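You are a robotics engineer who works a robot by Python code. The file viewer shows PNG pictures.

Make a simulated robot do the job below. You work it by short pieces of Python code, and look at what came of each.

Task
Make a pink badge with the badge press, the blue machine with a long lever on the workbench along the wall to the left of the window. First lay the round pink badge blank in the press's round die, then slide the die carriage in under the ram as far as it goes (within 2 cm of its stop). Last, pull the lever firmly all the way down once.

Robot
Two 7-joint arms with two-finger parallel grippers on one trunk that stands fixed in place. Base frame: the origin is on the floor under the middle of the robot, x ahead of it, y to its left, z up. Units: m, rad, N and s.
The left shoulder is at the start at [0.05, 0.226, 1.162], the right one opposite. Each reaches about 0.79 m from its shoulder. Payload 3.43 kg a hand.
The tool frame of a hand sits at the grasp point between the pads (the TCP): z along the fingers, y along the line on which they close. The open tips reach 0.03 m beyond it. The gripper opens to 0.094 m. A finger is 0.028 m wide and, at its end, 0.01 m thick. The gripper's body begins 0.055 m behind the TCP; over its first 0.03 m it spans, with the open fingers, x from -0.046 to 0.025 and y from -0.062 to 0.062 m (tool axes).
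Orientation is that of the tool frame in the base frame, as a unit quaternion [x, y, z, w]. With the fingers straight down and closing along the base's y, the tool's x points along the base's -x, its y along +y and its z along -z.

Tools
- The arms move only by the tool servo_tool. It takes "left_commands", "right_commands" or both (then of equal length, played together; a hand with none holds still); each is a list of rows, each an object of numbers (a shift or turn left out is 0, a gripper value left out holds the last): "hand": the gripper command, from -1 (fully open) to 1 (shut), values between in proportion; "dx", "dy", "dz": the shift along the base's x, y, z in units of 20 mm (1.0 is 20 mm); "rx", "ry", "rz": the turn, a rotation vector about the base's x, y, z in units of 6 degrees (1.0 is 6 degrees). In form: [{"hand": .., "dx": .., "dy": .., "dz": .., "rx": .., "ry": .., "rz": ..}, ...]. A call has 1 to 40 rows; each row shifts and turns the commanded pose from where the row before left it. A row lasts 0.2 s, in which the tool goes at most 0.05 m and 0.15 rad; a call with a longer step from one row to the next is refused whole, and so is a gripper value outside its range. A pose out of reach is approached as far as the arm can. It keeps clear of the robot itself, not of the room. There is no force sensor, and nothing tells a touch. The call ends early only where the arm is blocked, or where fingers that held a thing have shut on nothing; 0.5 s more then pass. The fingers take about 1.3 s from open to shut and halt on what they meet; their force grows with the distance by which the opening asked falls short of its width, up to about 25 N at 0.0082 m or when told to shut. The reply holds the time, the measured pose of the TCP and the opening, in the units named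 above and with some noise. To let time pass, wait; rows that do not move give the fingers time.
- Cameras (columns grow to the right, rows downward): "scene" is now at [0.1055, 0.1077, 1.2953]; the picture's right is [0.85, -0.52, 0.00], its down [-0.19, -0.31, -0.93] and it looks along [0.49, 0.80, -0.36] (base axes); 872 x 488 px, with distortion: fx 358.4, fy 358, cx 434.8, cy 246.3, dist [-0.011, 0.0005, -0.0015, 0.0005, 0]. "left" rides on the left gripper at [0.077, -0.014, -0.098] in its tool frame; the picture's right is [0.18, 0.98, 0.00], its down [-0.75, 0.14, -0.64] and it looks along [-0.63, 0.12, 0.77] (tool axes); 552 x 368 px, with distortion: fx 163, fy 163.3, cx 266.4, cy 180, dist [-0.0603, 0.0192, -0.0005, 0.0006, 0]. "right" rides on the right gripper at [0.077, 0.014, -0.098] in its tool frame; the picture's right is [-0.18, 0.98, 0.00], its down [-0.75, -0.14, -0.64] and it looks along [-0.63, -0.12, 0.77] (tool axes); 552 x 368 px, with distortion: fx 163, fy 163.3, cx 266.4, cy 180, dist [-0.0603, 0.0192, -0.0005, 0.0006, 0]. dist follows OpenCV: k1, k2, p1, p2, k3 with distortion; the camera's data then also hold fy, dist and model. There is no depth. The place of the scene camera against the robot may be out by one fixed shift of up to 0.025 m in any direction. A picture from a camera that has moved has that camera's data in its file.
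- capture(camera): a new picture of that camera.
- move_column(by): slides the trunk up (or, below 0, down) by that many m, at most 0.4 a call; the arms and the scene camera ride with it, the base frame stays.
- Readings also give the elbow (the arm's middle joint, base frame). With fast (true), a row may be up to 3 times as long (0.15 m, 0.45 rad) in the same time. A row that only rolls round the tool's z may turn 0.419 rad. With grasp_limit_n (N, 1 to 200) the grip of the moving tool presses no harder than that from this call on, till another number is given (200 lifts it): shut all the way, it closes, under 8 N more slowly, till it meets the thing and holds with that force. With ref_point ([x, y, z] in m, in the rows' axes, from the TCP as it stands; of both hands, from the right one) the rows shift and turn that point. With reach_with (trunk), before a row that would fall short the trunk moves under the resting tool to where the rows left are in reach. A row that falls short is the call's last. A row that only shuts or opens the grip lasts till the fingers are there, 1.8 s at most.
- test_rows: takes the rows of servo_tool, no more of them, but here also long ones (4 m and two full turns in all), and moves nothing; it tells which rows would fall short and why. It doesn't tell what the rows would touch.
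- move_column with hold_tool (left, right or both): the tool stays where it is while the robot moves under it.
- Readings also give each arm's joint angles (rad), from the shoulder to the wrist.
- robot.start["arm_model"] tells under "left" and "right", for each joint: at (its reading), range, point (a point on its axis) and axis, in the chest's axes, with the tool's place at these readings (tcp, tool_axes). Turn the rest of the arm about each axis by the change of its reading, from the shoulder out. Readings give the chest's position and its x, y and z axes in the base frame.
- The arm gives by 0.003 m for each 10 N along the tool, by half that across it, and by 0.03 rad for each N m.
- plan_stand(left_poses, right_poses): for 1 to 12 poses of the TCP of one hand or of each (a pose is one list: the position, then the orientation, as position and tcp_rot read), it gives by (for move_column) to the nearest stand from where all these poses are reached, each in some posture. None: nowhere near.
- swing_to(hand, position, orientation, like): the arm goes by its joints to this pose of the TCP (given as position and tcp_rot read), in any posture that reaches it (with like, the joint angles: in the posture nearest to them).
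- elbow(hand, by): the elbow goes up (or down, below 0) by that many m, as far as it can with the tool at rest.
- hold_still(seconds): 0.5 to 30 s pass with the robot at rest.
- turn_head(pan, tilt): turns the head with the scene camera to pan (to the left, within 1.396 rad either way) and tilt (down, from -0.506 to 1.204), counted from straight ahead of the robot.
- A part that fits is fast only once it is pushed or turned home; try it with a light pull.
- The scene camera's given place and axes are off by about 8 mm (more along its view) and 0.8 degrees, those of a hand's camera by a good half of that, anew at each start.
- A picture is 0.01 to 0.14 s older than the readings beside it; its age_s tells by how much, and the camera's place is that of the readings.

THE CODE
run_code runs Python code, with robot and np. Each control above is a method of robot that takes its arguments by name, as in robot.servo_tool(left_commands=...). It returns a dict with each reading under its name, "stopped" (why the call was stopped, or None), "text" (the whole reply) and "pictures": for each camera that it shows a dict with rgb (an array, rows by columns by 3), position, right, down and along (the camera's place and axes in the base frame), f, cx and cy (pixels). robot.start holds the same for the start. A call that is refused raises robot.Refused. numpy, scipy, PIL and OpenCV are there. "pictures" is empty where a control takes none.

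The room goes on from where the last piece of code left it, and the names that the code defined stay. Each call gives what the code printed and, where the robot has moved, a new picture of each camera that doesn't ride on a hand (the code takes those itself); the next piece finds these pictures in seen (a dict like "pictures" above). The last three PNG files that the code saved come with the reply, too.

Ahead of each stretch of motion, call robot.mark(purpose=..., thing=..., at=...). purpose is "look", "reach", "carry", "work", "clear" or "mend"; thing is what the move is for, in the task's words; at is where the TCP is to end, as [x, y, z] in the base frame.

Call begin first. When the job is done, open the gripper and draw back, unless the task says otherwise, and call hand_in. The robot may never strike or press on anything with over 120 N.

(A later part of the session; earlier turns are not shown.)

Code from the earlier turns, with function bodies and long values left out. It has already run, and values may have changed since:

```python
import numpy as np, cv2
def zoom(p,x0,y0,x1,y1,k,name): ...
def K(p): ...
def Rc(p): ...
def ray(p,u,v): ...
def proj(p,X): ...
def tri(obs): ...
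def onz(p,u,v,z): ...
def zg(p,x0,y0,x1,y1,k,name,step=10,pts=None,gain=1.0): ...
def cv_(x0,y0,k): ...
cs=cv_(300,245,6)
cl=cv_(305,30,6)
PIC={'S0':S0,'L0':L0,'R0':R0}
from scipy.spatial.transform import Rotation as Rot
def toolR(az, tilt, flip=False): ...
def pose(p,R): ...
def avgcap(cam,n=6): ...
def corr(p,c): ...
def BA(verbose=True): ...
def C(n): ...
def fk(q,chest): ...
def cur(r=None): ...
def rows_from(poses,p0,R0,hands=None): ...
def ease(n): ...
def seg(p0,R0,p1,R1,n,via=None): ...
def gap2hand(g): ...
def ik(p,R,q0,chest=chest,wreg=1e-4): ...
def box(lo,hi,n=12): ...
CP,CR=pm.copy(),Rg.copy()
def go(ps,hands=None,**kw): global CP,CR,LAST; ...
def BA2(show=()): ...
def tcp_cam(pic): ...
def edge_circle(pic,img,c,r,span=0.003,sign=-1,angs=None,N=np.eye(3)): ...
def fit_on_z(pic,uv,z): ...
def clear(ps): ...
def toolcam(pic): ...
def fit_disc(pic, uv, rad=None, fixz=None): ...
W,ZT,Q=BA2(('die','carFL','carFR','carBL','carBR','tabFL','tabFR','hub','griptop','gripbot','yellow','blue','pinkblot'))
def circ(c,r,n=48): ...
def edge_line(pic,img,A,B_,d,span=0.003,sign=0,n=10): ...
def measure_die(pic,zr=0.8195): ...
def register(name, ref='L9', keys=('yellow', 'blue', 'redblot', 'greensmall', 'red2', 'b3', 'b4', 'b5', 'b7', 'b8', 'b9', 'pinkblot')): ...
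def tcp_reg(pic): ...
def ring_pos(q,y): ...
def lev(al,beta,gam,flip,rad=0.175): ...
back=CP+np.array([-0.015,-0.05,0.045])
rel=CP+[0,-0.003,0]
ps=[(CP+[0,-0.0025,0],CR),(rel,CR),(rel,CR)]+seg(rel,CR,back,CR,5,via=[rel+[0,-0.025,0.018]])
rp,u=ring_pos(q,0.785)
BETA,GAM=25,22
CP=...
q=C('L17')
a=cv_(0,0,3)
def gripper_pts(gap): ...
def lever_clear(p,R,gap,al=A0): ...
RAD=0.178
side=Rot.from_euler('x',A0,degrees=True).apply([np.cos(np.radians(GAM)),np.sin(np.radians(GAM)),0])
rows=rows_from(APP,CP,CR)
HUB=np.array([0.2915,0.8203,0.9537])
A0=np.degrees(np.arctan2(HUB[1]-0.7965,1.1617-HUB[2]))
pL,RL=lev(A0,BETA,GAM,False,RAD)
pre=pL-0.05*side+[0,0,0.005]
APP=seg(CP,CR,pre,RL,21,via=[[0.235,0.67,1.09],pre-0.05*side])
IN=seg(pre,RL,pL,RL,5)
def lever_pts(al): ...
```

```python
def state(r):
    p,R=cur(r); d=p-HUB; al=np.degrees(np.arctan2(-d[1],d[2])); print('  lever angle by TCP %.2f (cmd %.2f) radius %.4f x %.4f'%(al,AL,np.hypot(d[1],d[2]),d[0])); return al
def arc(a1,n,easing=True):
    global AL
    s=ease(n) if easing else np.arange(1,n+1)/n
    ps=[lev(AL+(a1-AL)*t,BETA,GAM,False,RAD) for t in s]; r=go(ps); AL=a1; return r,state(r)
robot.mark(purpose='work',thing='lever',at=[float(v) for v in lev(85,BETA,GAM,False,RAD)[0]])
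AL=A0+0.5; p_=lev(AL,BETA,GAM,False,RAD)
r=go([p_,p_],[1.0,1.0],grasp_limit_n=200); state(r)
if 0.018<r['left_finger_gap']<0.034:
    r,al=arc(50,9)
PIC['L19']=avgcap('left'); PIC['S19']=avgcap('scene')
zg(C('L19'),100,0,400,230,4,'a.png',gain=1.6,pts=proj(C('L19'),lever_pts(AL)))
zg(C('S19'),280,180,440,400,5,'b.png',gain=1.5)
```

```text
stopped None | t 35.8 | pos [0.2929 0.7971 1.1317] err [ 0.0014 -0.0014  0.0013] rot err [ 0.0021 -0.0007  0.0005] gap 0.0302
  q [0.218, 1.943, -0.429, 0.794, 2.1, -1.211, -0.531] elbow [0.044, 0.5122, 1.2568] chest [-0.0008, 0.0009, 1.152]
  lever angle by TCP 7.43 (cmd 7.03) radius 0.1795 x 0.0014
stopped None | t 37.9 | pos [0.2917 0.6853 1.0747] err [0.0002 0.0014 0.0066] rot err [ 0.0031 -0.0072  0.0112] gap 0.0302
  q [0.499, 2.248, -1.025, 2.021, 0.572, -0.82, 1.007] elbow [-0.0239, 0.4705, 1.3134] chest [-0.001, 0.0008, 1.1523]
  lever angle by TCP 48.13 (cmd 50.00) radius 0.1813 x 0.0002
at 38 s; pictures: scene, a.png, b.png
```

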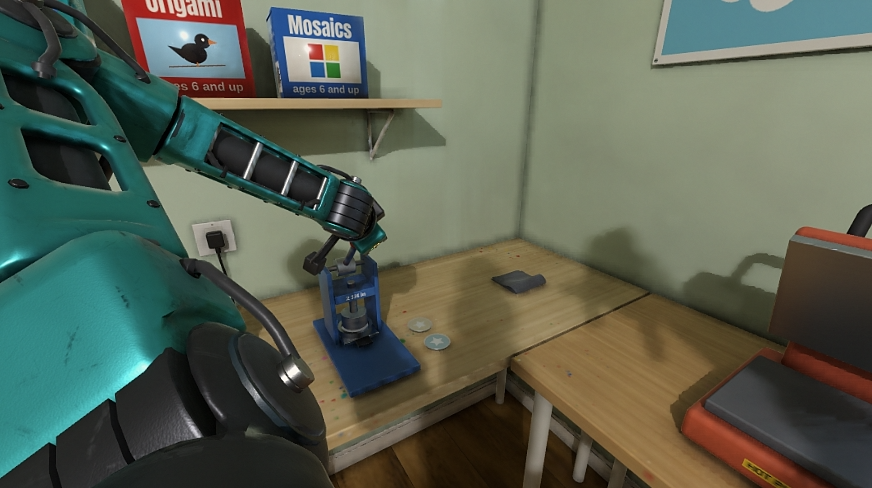

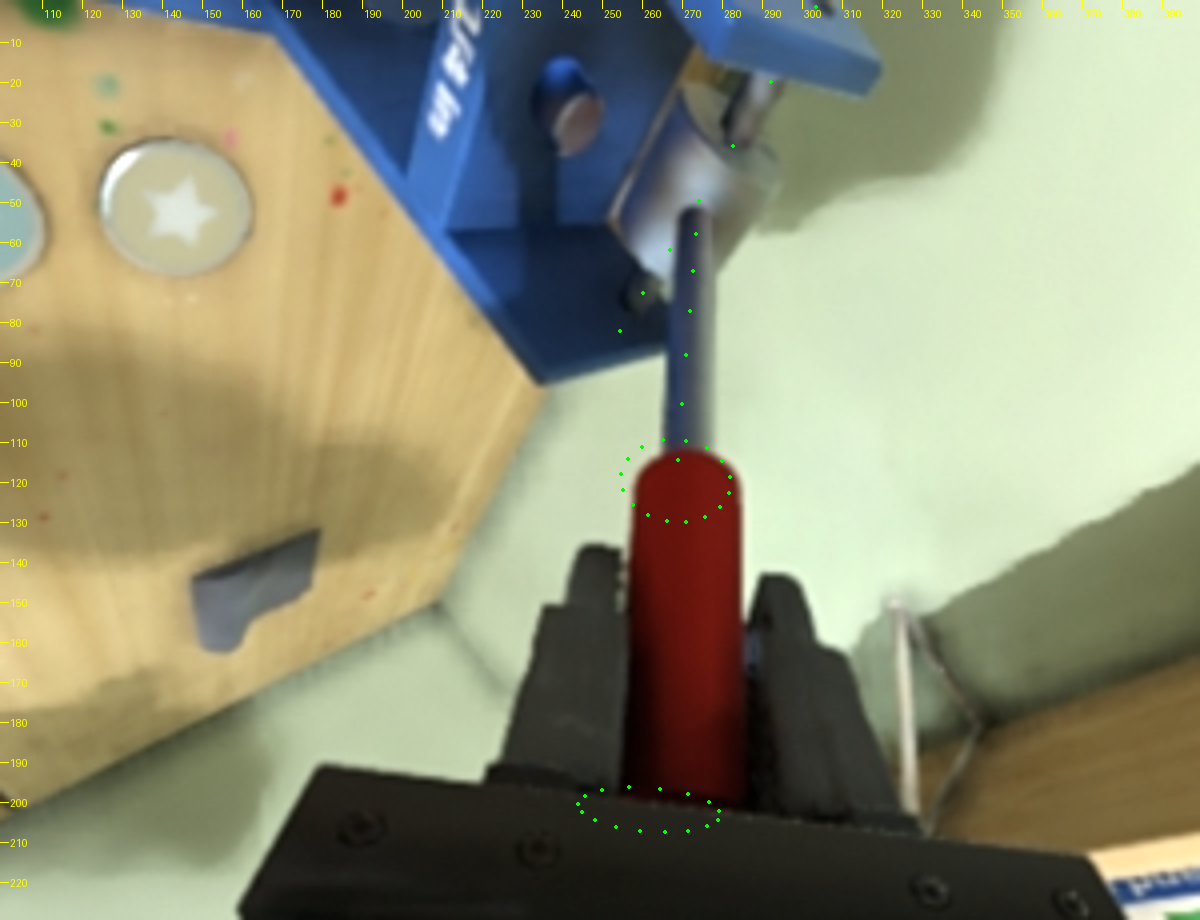

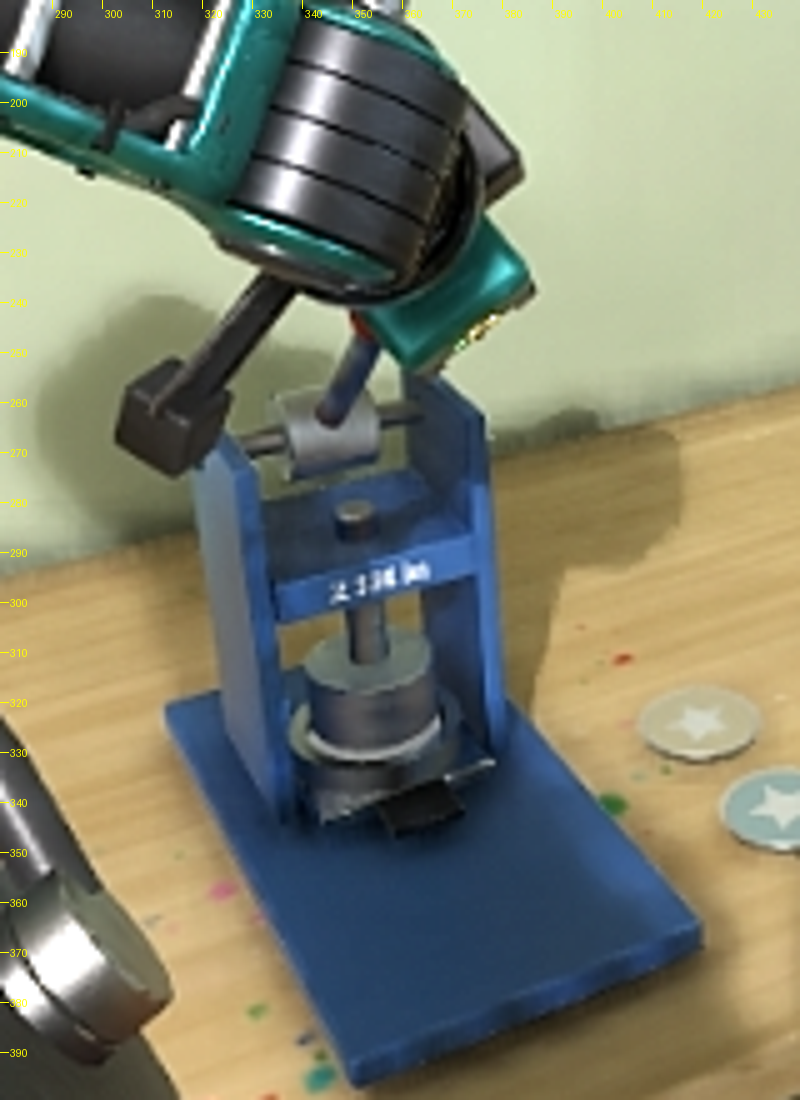

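```python
def ram_view(n,name,z):
    q=C(n); pts=np.vstack([circ(np.array([0.291,0.785,z]),0.029,24),circ(np.array([0.291,0.785,z-0.03]),0.029,24)[13:],circ(np.array([0.291,0.785,0.8195]),0.039,24)[12:]])
    zg(q,322,268,388,352,12,name,gain=2.0,pts=proj(q,pts))
ram_view('S18','a.png',0.871); ram_view('S19','b.png',0.853)
def camstate(n):
    p,R=tcp_cam(PIC[n]); d=p-HUB; print('  by camera: angle %.2f radius %.4f x %.4f'%(np.degrees(np.arctan2(-d[1],d[2])),np.hypot(d[1],d[2]),d[0]),'rot err',Rot.from_matrix(R@CR.T).as_rotvec().round(4))
camstate('L19'); PIC['L19b']=avgcap('left'); camstate('L19b')
```

```text
by camera: angle 48.09 radius 0.1807 x 0.0003 rot err [ 0.0012 -0.0052  0.0103]
  by camera: angle 48.09 radius 0.1807 x 0.0003 rot err [ 0.0012 -0.0052  0.0103]
at 38 s; pictures: a.png, b.png
```

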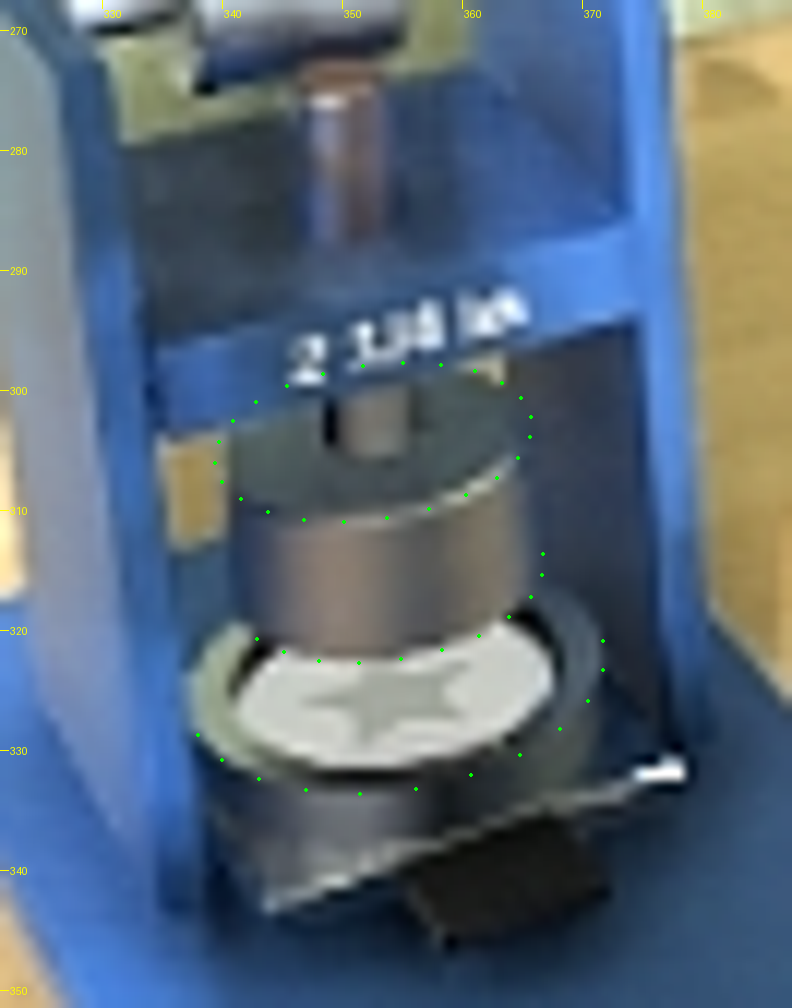

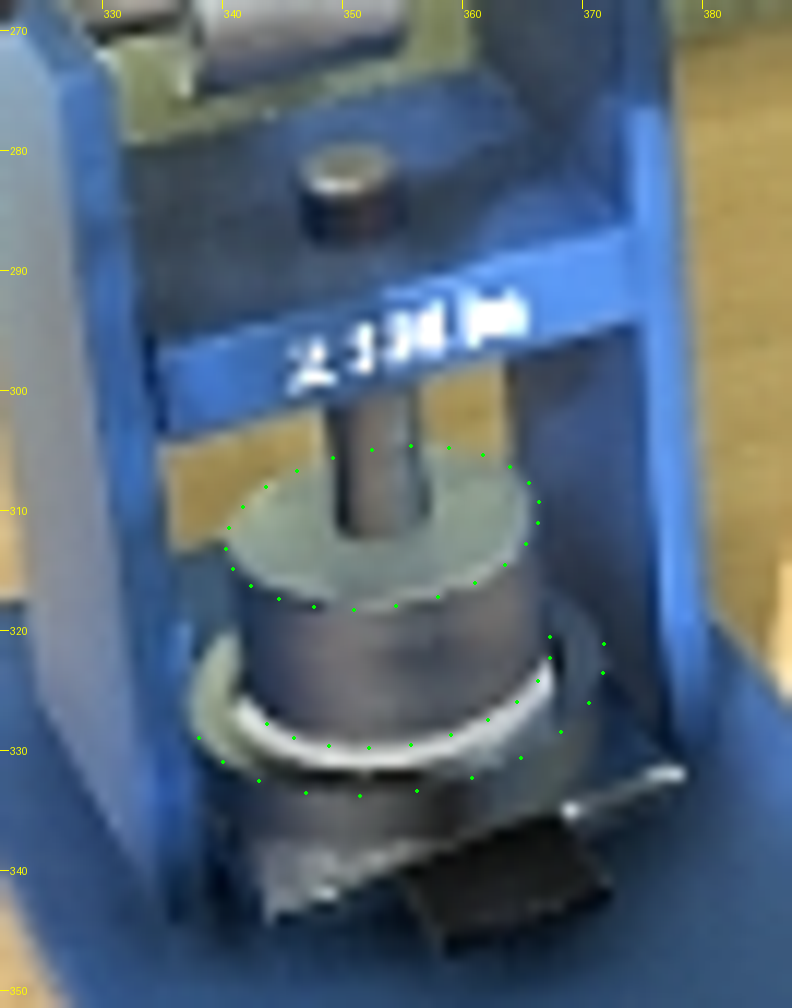

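```python
def handle_off(n):
    tc=toolcam(PIC[n]); rgb=tc['rgb'].astype(float)+4; img=np.log(rgb[:,:,0]/rgb[:,:,1]); l=RL.T@Rot.from_euler('x',A0,degrees=True).apply([0,0,1]); out=[]
    for s in (-0.042,-0.02,0,0.015):
        c=l*s; a=edge_line(tc,img,c+[0,-0.013,0],c+[0,-0.013,0]+l*.004,[0,1,0],span=0.005,sign=1,n=4)[:,1].mean(); b=edge_line(tc,img,c+[0,0.013,0],c+[0,0.013,0]+l*.004,[0,1,0],span=0.005,sign=-1,n=4)[:,1].mean(); out.append((a+b)/2)
    print('  handle offset in grip (mm)',(np.array(out)*1000).round(1))
handle_off('L18');handle_off('L19')
r,al=arc(52.5,1)
PIC['L20']=avgcap('left'); camstate('L20'); handle_off('L20')
```

```text
handle offset in grip (mm) [-1.1 -1.6 -1.6 -1.8]
  handle offset in grip (mm) [-1.5 -0.6  1.3  2.3]
stopped None | t 38.5 | pos [0.2918 0.6797 1.069 ] err [0.0003 0.0006 0.0069] rot err [ 0.0003 -0.0051  0.009 ] gap 0.0302
  q [0.511, 2.224, -1.044, 2.051, 0.487, -0.883, 1.051] elbow [-0.0226, 0.4774, 1.3048] chest [-0.0011, 0.0007, 1.1523]
  lever angle by TCP 50.65 (cmd 52.50) radius 0.1818 x 0.0003
  by camera: angle 50.95 radius 0.1800 x 0.0013 rot err [ 0.0001 -0.0043  0.008 ]
  handle offset in grip (mm) [-1.5 -0.7  1.8  1.8]
at 38 s; pictures: scene
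```

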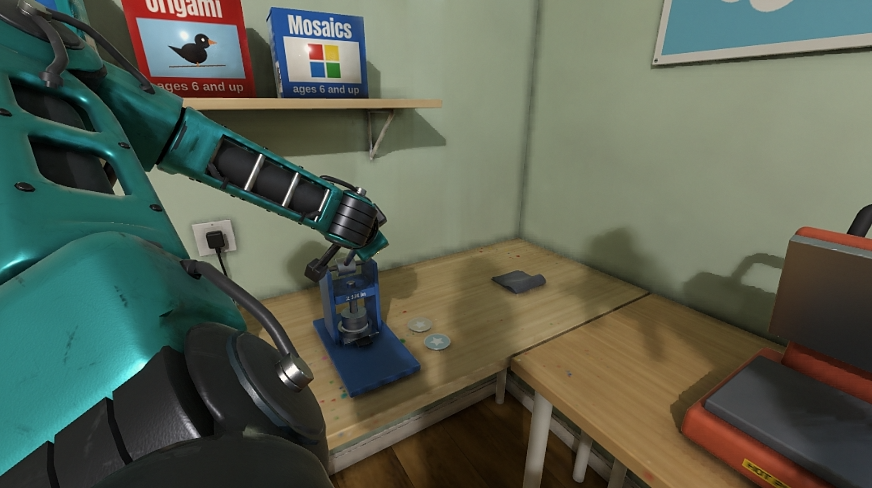

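```python
k=21
for tgt_,n in ((60,2),(64,1),(67.5,1),(71,1),(74.5,1),(78,1)):
    prev=al; pa=AL; r,al=arc(tgt_,n,False)
    nm='L%d'%k; k+=1; PIC[nm]=avgcap('left',1); camstate(nm); handle_off(nm)
    if r['stopped'] or AL-al>3.0: break
PIC['S21']=avgcap('scene'); ram_view('S21','b.png',0.871-0.00044*(al-7))
zg(C(nm),100,0,400,230,4,'a.png',gain=1.6,pts=proj(C(nm),lever_pts(al)))
```

```text
stopped None | t 39.2 | pos [0.2921 0.6671 1.0493] err [0.0006 0.001  0.0066] rot err [ 0.008  -0.0084  0.007 ] gap 0.0302
  q [0.522, 2.136, -1.115, 2.121, 0.241, -1.084, 1.166] elbow [-0.0134, 0.4932, 1.2848] chest [-0.001, -0.0003, 1.1524]
  lever angle by TCP 58.03 (cmd 60.00) radius 0.1806 x 0.0006
  by camera: angle 58.05 radius 0.1806 x 0.0008 rot err [ 0.0053 -0.0082  0.0059]
  handle offset in grip (mm) [-1.6 -0.9  0.9  2.1]
stopped None | t 39.8 | pos [0.2928 0.6606 1.0393] err [0.0013 0.0003 0.0076] rot err [ 0.0015 -0.0108  0.0047] gap 0.0302
  q [0.51, 2.086, -1.148, 2.136, 0.136, -1.182, 1.206] elbow [-0.0078, 0.4966, 1.2691] chest [-0.0013, -0.0005, 1.1524]
  lever angle by TCP 61.81 (cmd 64.00) radius 0.1812 x 0.0013
  by camera: angle 61.72 radius 0.1806 x 0.0011 rot err [ 0.0022 -0.0106  0.002 ]
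  handle offset in grip (mm) [-1.5 -0.9  1.3  2. ]
stopped None | t 40.5 | pos [0.2924 0.6563 1.0289] err [0.0009 0.0005 0.0071] rot err [ 0.0058 -0.0127  0.0036] gap 0.0302
  q [0.489, 2.033, -1.175, 2.14, 0.044, -1.276, 1.236] elbow [0.0012, 0.5045, 1.2595] chest [-0.0005, -0.0014, 1.1519]
  lever angle by TCP 65.37 (cmd 67.50) radius 0.1804 x 0.0009
  by camera: angle 65.71 radius 0.1798 x 0.0008 rot err [ 0.0052 -0.0104  0.0029]
  handle offset in grip (mm) [-1.6 -0.7  1.2  2.3]
stopped None | t 41.2 | pos [0.2918 0.6507 1.0188] err [ 0.0003 -0.0013  0.0071] rot err [ 0.0036 -0.0128  0.0065] gap 0.0302
  q [0.466, 1.981, -1.194, 2.135, -0.03, -1.361, 1.25] elbow [0.0114, 0.5121, 1.2489] chest [-0.0008, -0.0012, 1.1519]
  lever angle by TCP 69.00 (cmd 71.00) radius 0.1817 x 0.0003
  by camera: angle 69.00 radius 0.1797 x 0.0016 rot err [ 0.0022 -0.0112  0.0055]
  handle offset in grip (mm) [-1.7 -0.7  1.5  2.2]
stopped None | t 41.9 | pos [0.2915 0.6465 1.0084] err [ 0.     -0.0023  0.0071] rot err [ 0.0036 -0.0127  0.0053] gap 0.0302
  q [0.44, 1.923, -1.216, 2.119, -0.11, -1.449, 1.264] elbow [0.0183, 0.5163, 1.2364] chest [-0.0007, -0.0014, 1.1519]
  lever angle by TCP 72.53 (cmd 74.50) radius 0.1822 x 0.0000
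  by camera: angle 72.79 radius 0.1819 x 0.0002 rot err [ 0.0028 -0.0124  0.0042]
  handle offset in grip (mm) [-1.6 -0.7  1.1  2. ]
stopped None | t 42.4 | pos [0.2923 0.6458 1.0058] err [ 0.0008 -0.0004  0.0151] rot err [-0.018  -0.0227 -0.0023] gap 0.0312
  q [0.424, 1.897, -1.227, 2.101, -0.159, -1.482, 1.276] elbow [0.0213, 0.5212, 1.2277] chest [-0.0015, -0.0011, 1.1541]
  lever angle by TCP 73.38 (cmd 78.00) radius 0.1821 x 0.0008
  by camera: angle 73.33 radius 0.1803 x 0.0006 rot err [-0.0187 -0.0176 -0.0049]
  handle offset in grip (mm) [-2.2 -1.3  0.7  2.4]
at 42 s; pictures: scene, b.png, a.png
```

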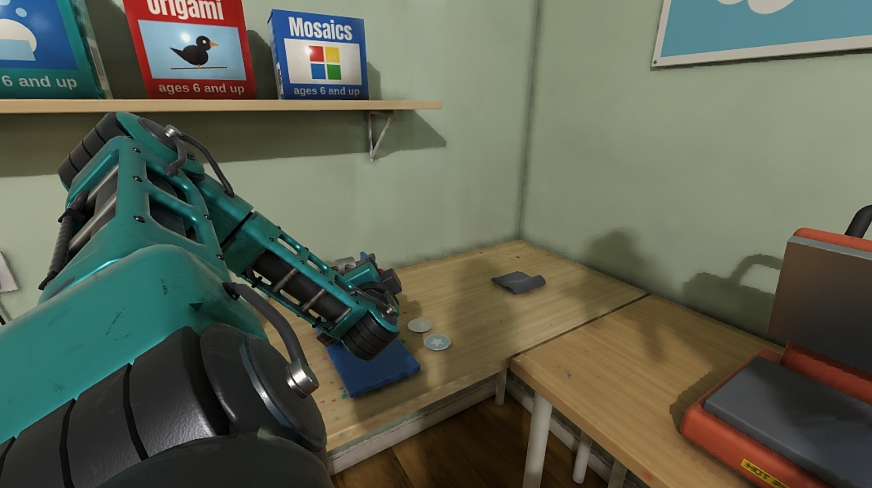

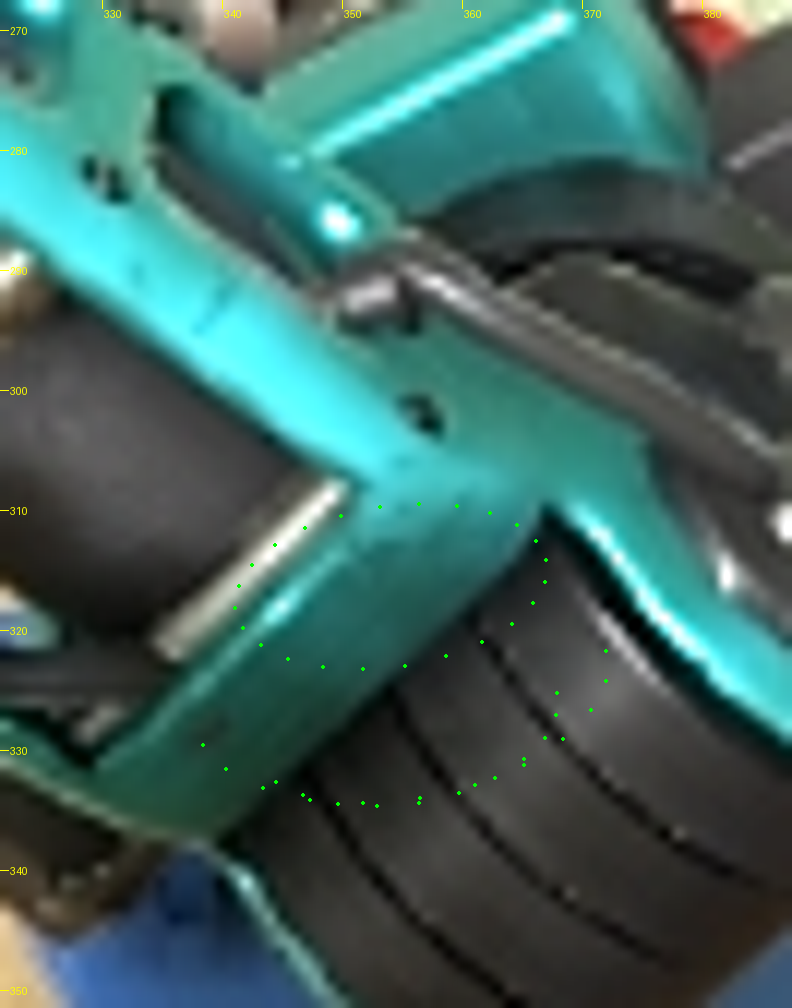

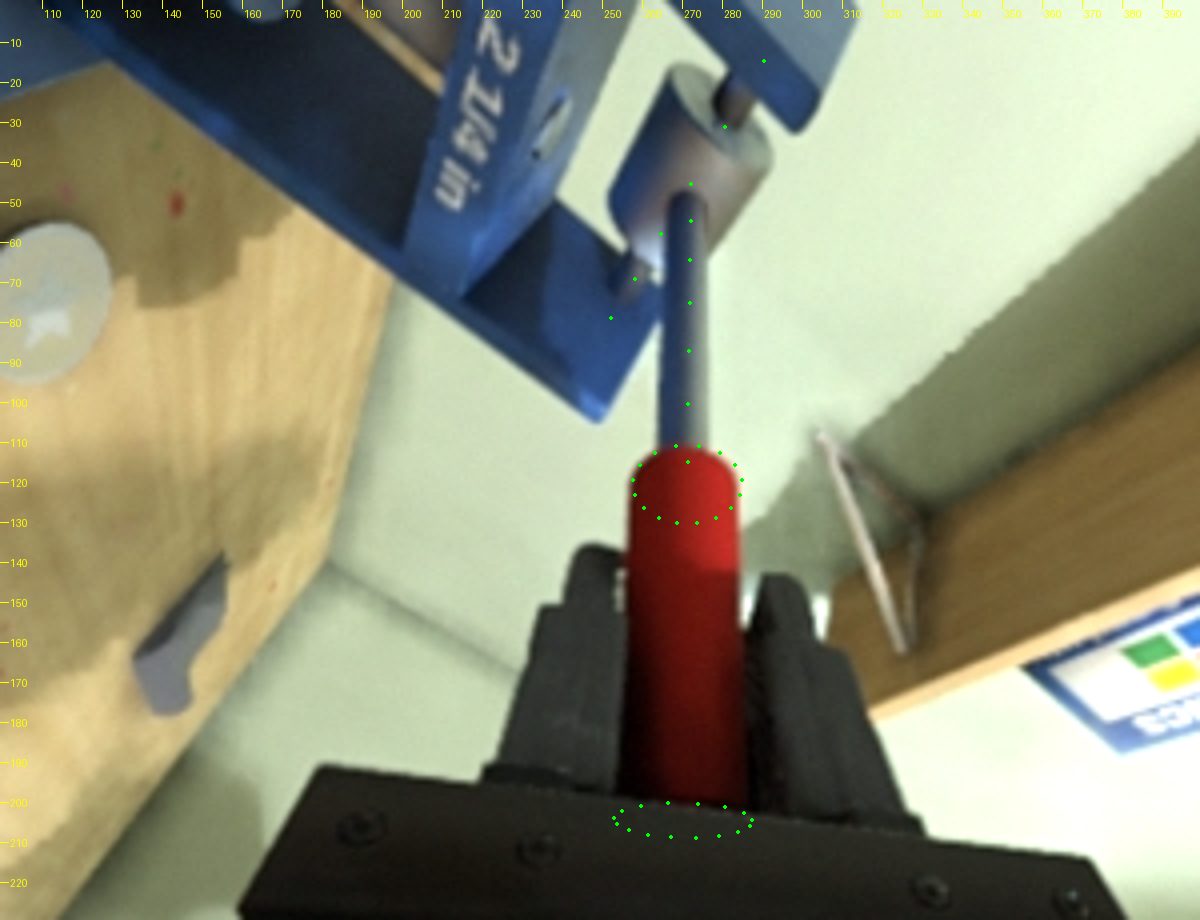

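```python
r,al=arc(79.2,1,False)
PIC['L27']=avgcap('left'); camstate('L27'); handle_off('L27')
zg(C('L25'),190,0,320,110,8,'a.png',gain=1.8);zg(C('L26'),190,0,320,110,8,'b.png',gain=1.8);zg(C('L27'),190,0,320,110,8,'c.png',gain=1.8)
```

```text
stopped None | t 42.8 | pos [0.292  0.6459 1.0055] err [0.0005 0.0004 0.0184] rot err [-0.0201 -0.0248 -0.0026] gap 0.0321
  q [0.421, 1.888, -1.232, 2.096, -0.176, -1.497, 1.279] elbow [0.0251, 0.5227, 1.2267] chest [-0.0016, -0.0013, 1.1538]
  lever angle by TCP 73.46 (cmd 79.20) radius 0.1819 x 0.0005
  by camera: angle 73.36 radius 0.1813 x 0.0017 rot err [-0.021  -0.0222 -0.006 ]
  handle offset in grip (mm) [-2.6 -1.5  0.6  1.7]
at 43 s; pictures: scene, a.png, b.png, c.png
```

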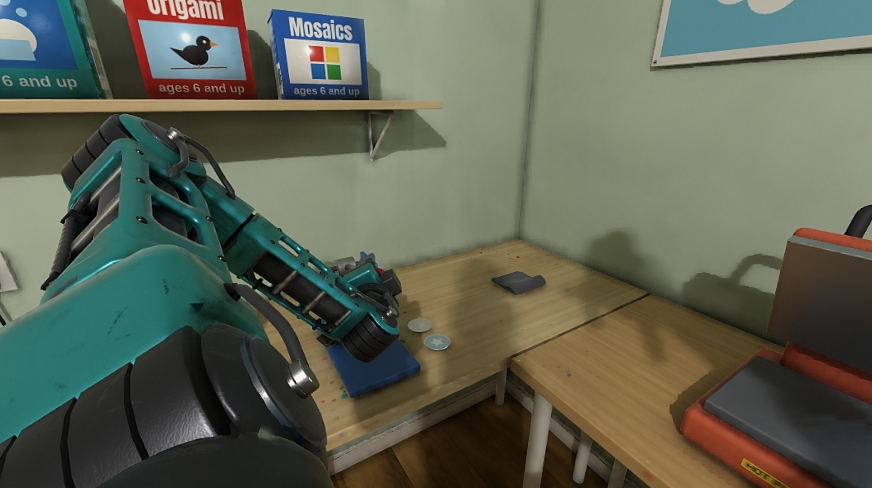

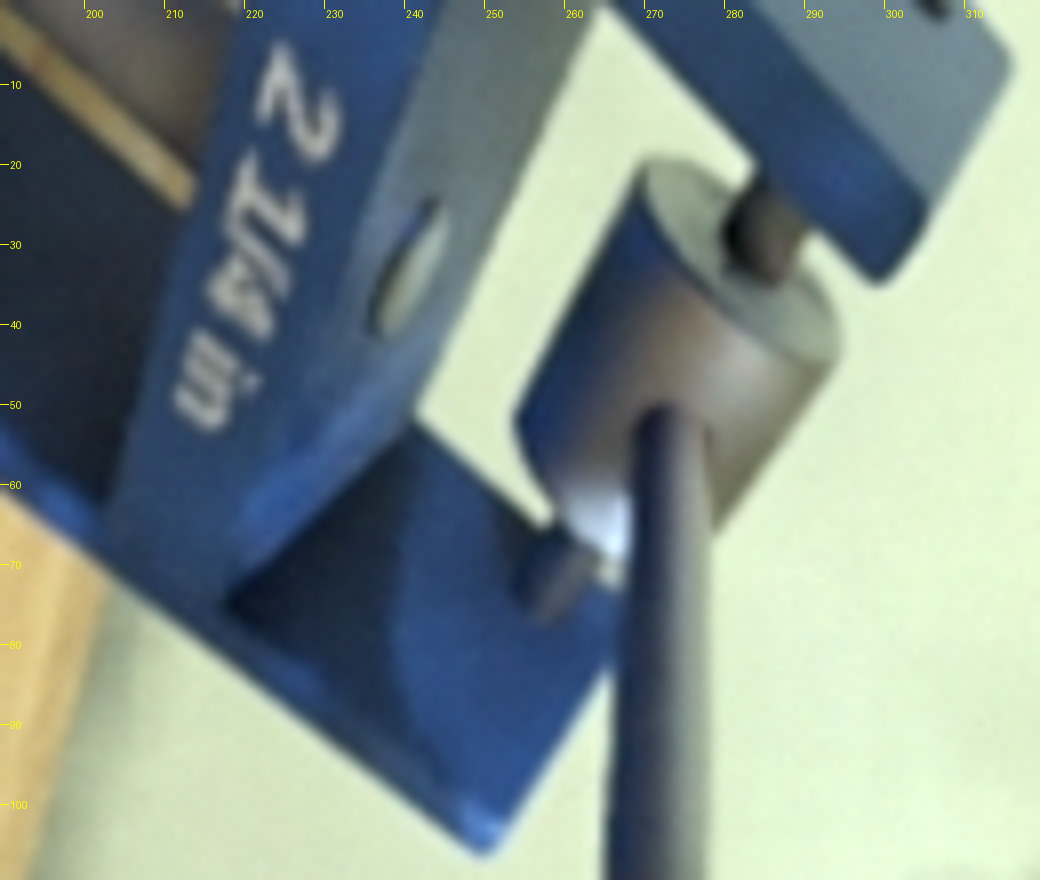

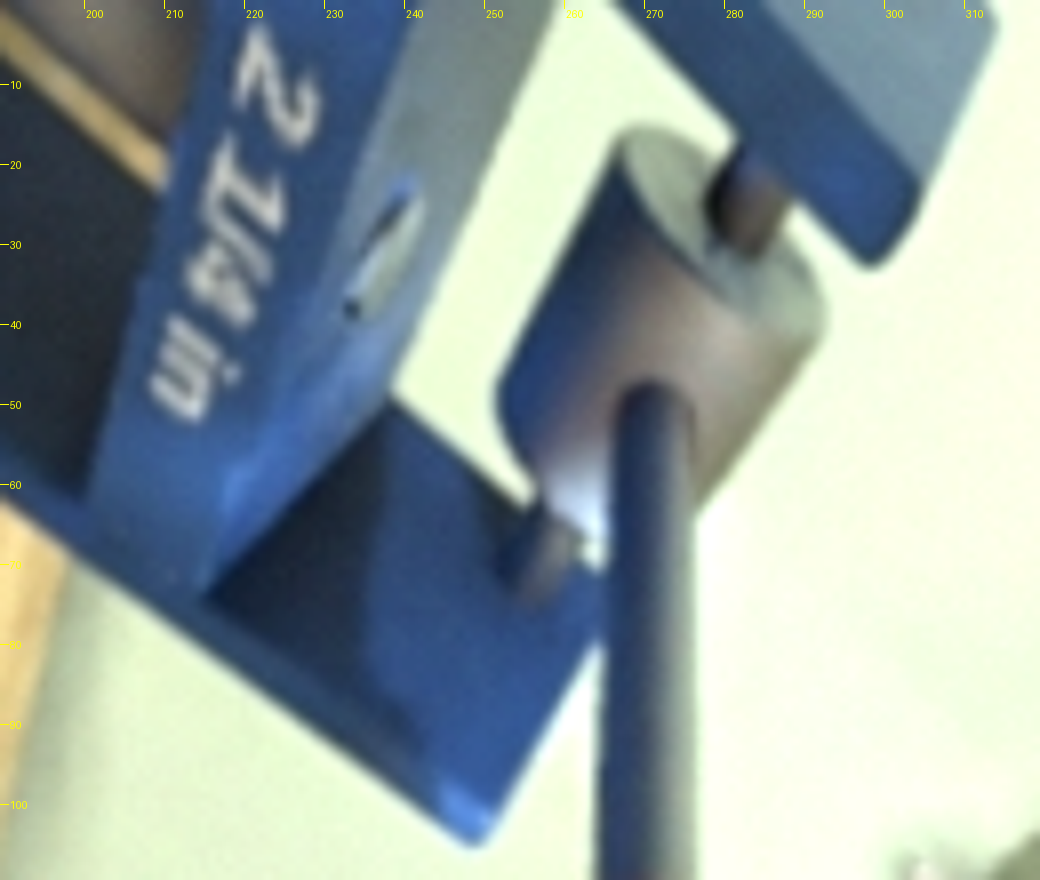

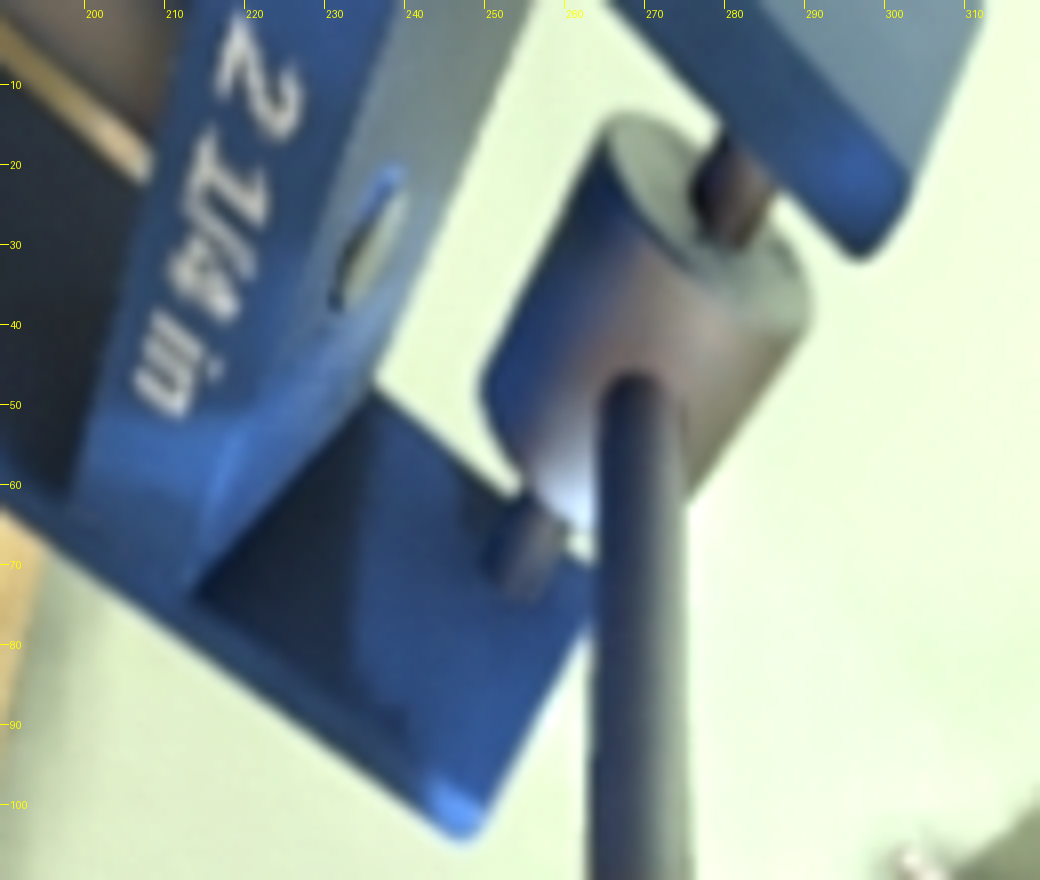

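```python
r,al=arc(73.2,2,False)
PIC['L28']=avgcap('left'); camstate('L28'); handle_off('L28')
zg(C('L28'),190,0,320,110,8,'c.png',gain=1.8)
```

```text
stopped None | t 43.7 | pos [0.2906 0.6488 1.0114] err [-0.0009 -0.0011  0.0063] rot err [-0.002  -0.0119  0.0006] gap 0.0299
  q [0.45, 1.951, -1.213, 2.131, -0.08, -1.41, 1.264] elbow [0.0158, 0.5131, 1.243] chest [-0.0008, -0.001, 1.1516]
  lever angle by TCP 71.40 (cmd 73.20) radius 0.1809 x -0.0009
  by camera: angle 71.34 radius 0.1820 x -0.0009 rot err [-0.0016 -0.0105  0.001 ]
  handle offset in grip (mm) [-1.3 -0.4  1.6  2.3]
at 44 s; pictures: scene, c.png
```

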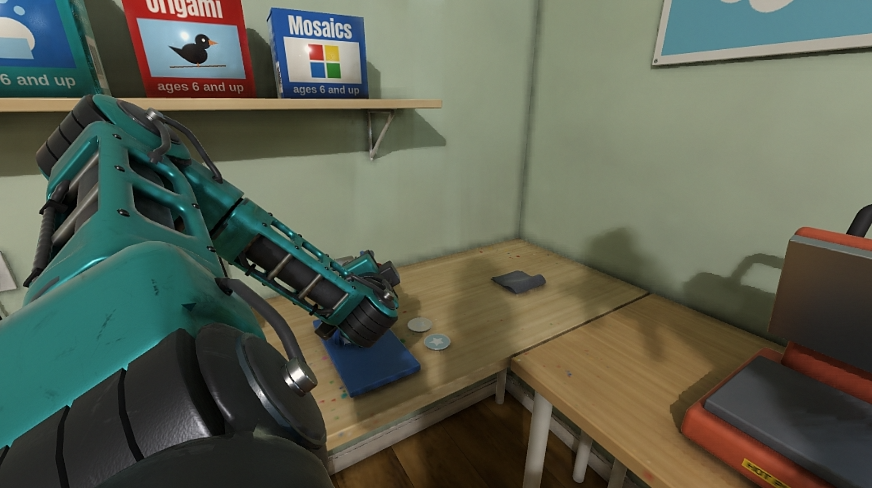

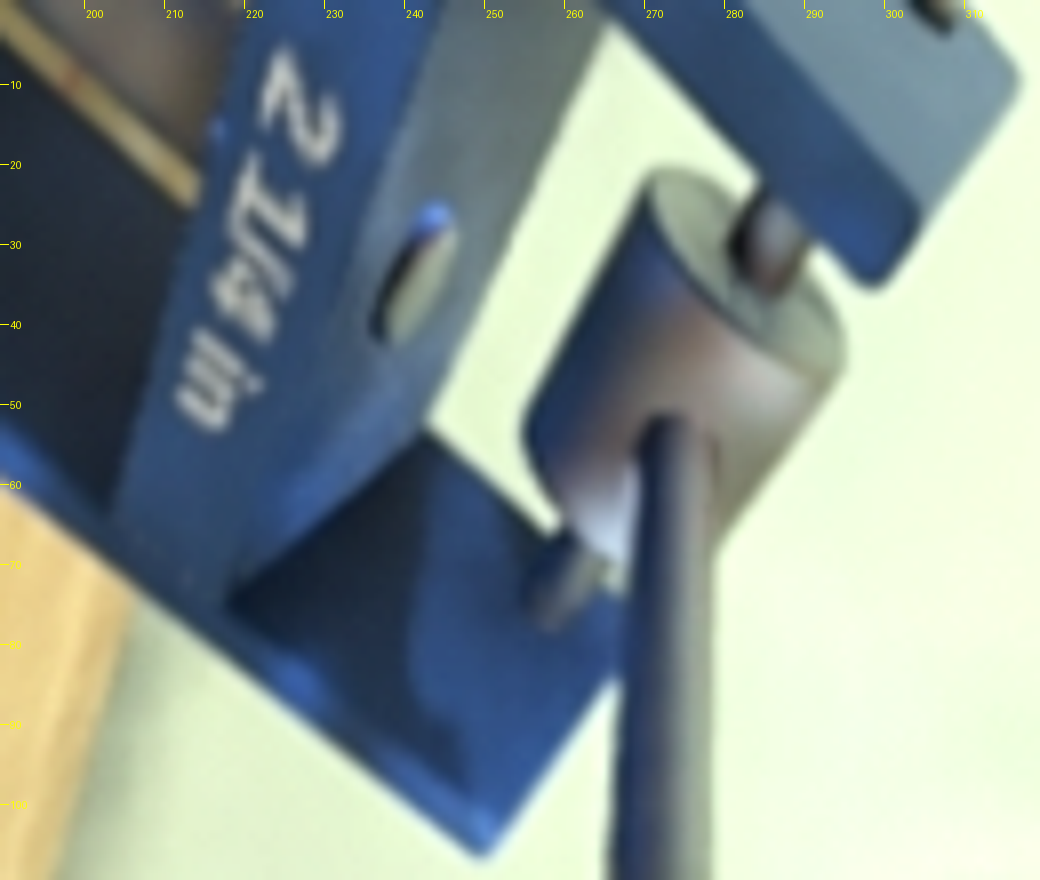

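```python
robot.mark(purpose='work',thing='lever',at=[float(v) for v in lev(7.2,BETA,GAM,False,RAD)[0]])
ps=[lev(AL+(7.2-AL)*t,BETA,GAM,False,RAD) for t in ease(13)]
t=robot.test_rows(left_commands=rows_from(ps,CP,CR))['text']; print(t)
if 'every' in t:
    r,al=arc(7.2,13)
    PIC['L29']=avgcap('left'); camstate('L29'); handle_off('L29')
    PIC['S29']=avgcap('scene'); ram_view('S29','b.png',0.871)
    zg(C('L29'),150,20,400,230,4,'a.png',gain=1.6)
```

```text
every row is in reach
stopped None | t 46.8 | pos [0.2922 0.7963 1.131 ] err [ 0.0007 -0.0017  0.0007] rot err [0.0007 0.0016 0.0012] gap 0.0299
  q [0.232, 1.934, -0.426, 0.796, 2.079, -1.218, -0.527] elbow [0.0457, 0.5111, 1.2529] chest [-0.0005, 0.0005, 1.1528]
  lever angle by TCP 7.71 (cmd 7.20) radius 0.1789 x 0.0007
  by camera: angle 7.30 radius 0.1795 x -0.0006 rot err [-0.0017  0.0003 -0.0018]
  handle offset in grip (mm) [0.1 0.8 1.2 1.8]
at 47 s; pictures: scene, b.png, a.png
```

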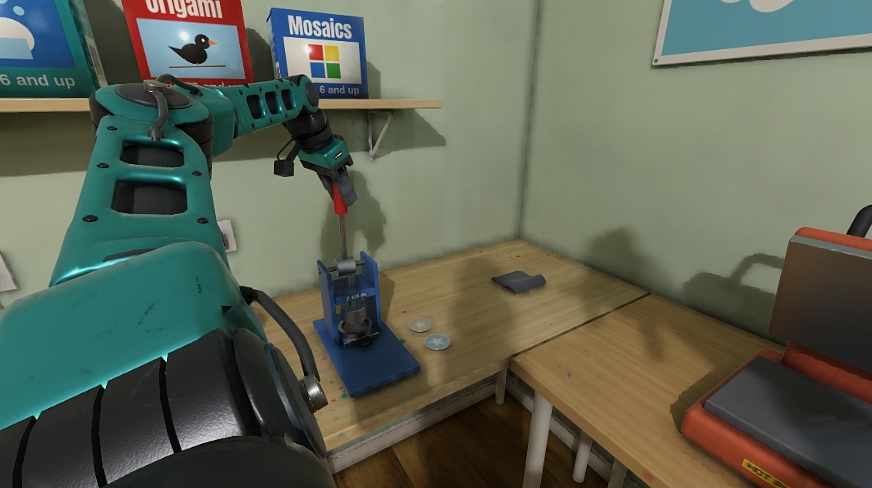

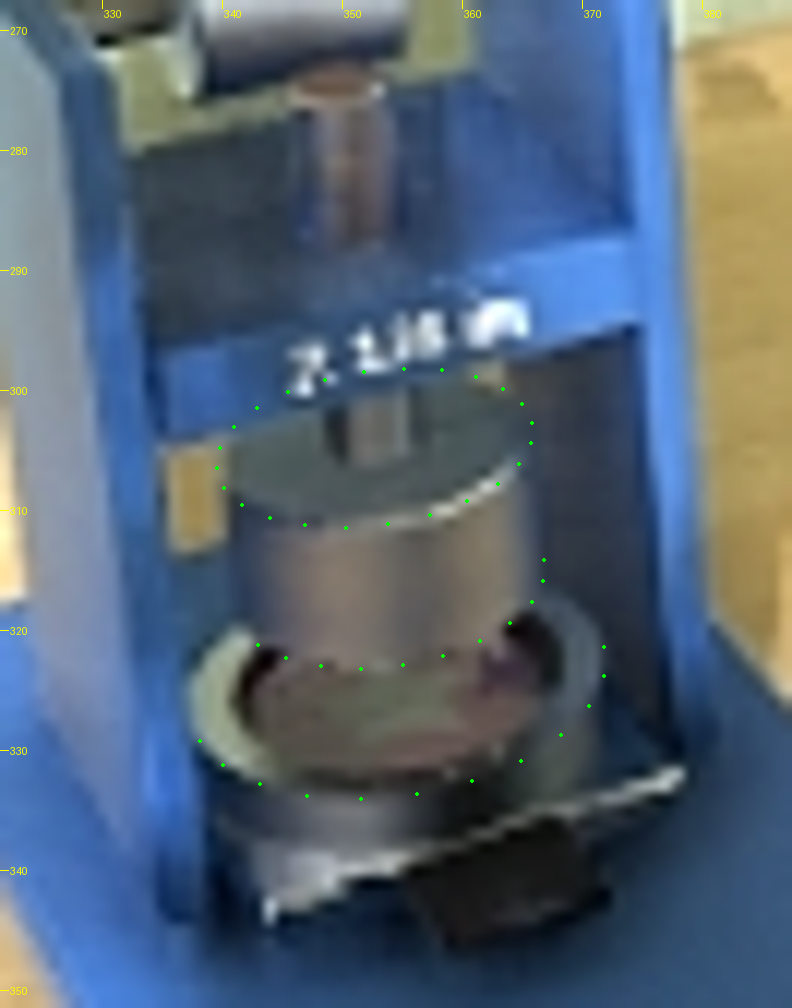

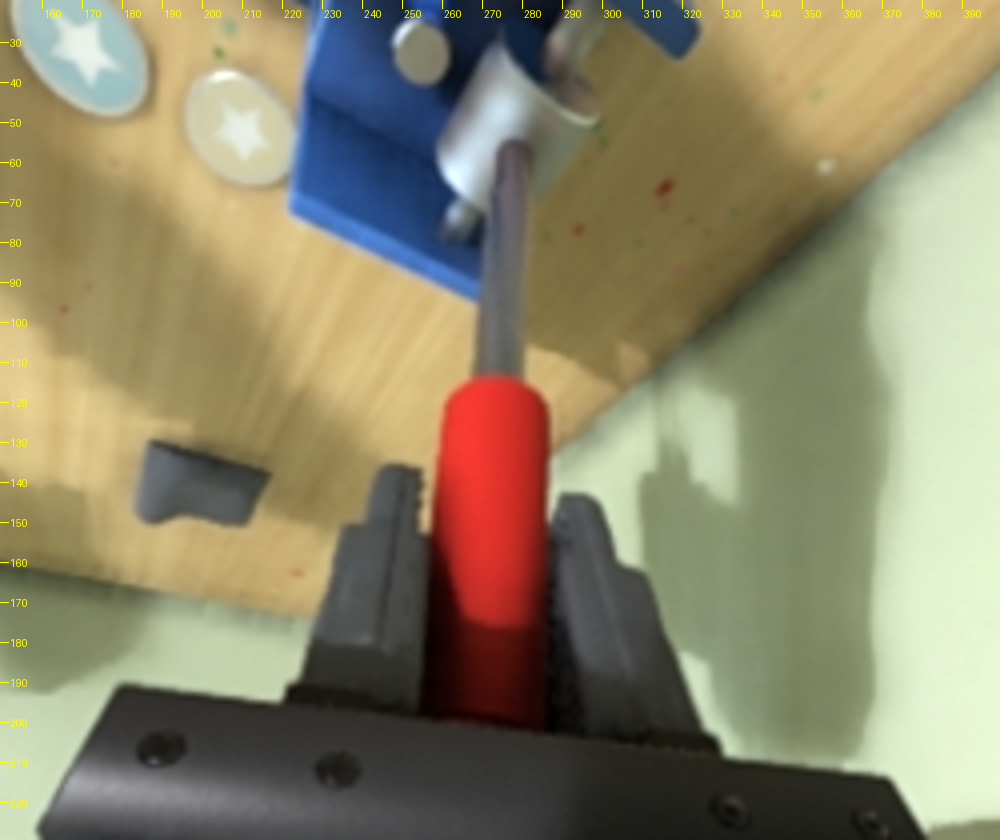

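```python
end=np.array([0.215,0.62,1.17])
robot.mark(purpose='clear',thing='lever',at=[float(v) for v in end])
mv=seg(CP,CR,end,CR,10,via=[CP-0.09*side,CP-0.12*side+[0,-0.01,0.01]])
ps=[(CP,CR)]*2+mv
print([round(float(lever_clear(p,R,0.094,7.2)),3) for p,R in mv])
t=robot.test_rows(left_commands=rows_from(ps,CP,CR))['text']; print(t)
if 'every' in t and min(lever_clear(p,R,0.094,7.2) for p,R in mv)>0.015:
    r=go(ps,[-1.0]*len(ps))
    PIC['S30']=avgcap('scene'); PIC['L30']=avgcap('left')
    zg(C('S30'),290,160,470,410,5,'b.png',gain=1.7)
    zoom(PIC['L30'],0,0,552,368,3,'l.png')
```

```text
[0.03, 0.034, 0.041, 0.052, 0.064, 0.074, 0.084, 0.093, 0.106, 0.117]
every row is in reach
stopped None | t 50.5 | pos [0.2155 0.6196 1.1701] err [ 0.0005 -0.0004  0.0001] rot err [0.0021 0.0017 0.0035] gap 0.0936
  q [0.983, 2.4, -0.857, 1.82, 1.944, -1.241, -0.017] elbow [-0.1224, 0.4444, 1.2804] chest [-0.0004, 0.001, 1.1525]
at 50 s; pictures: scene, b.png, l.png
```

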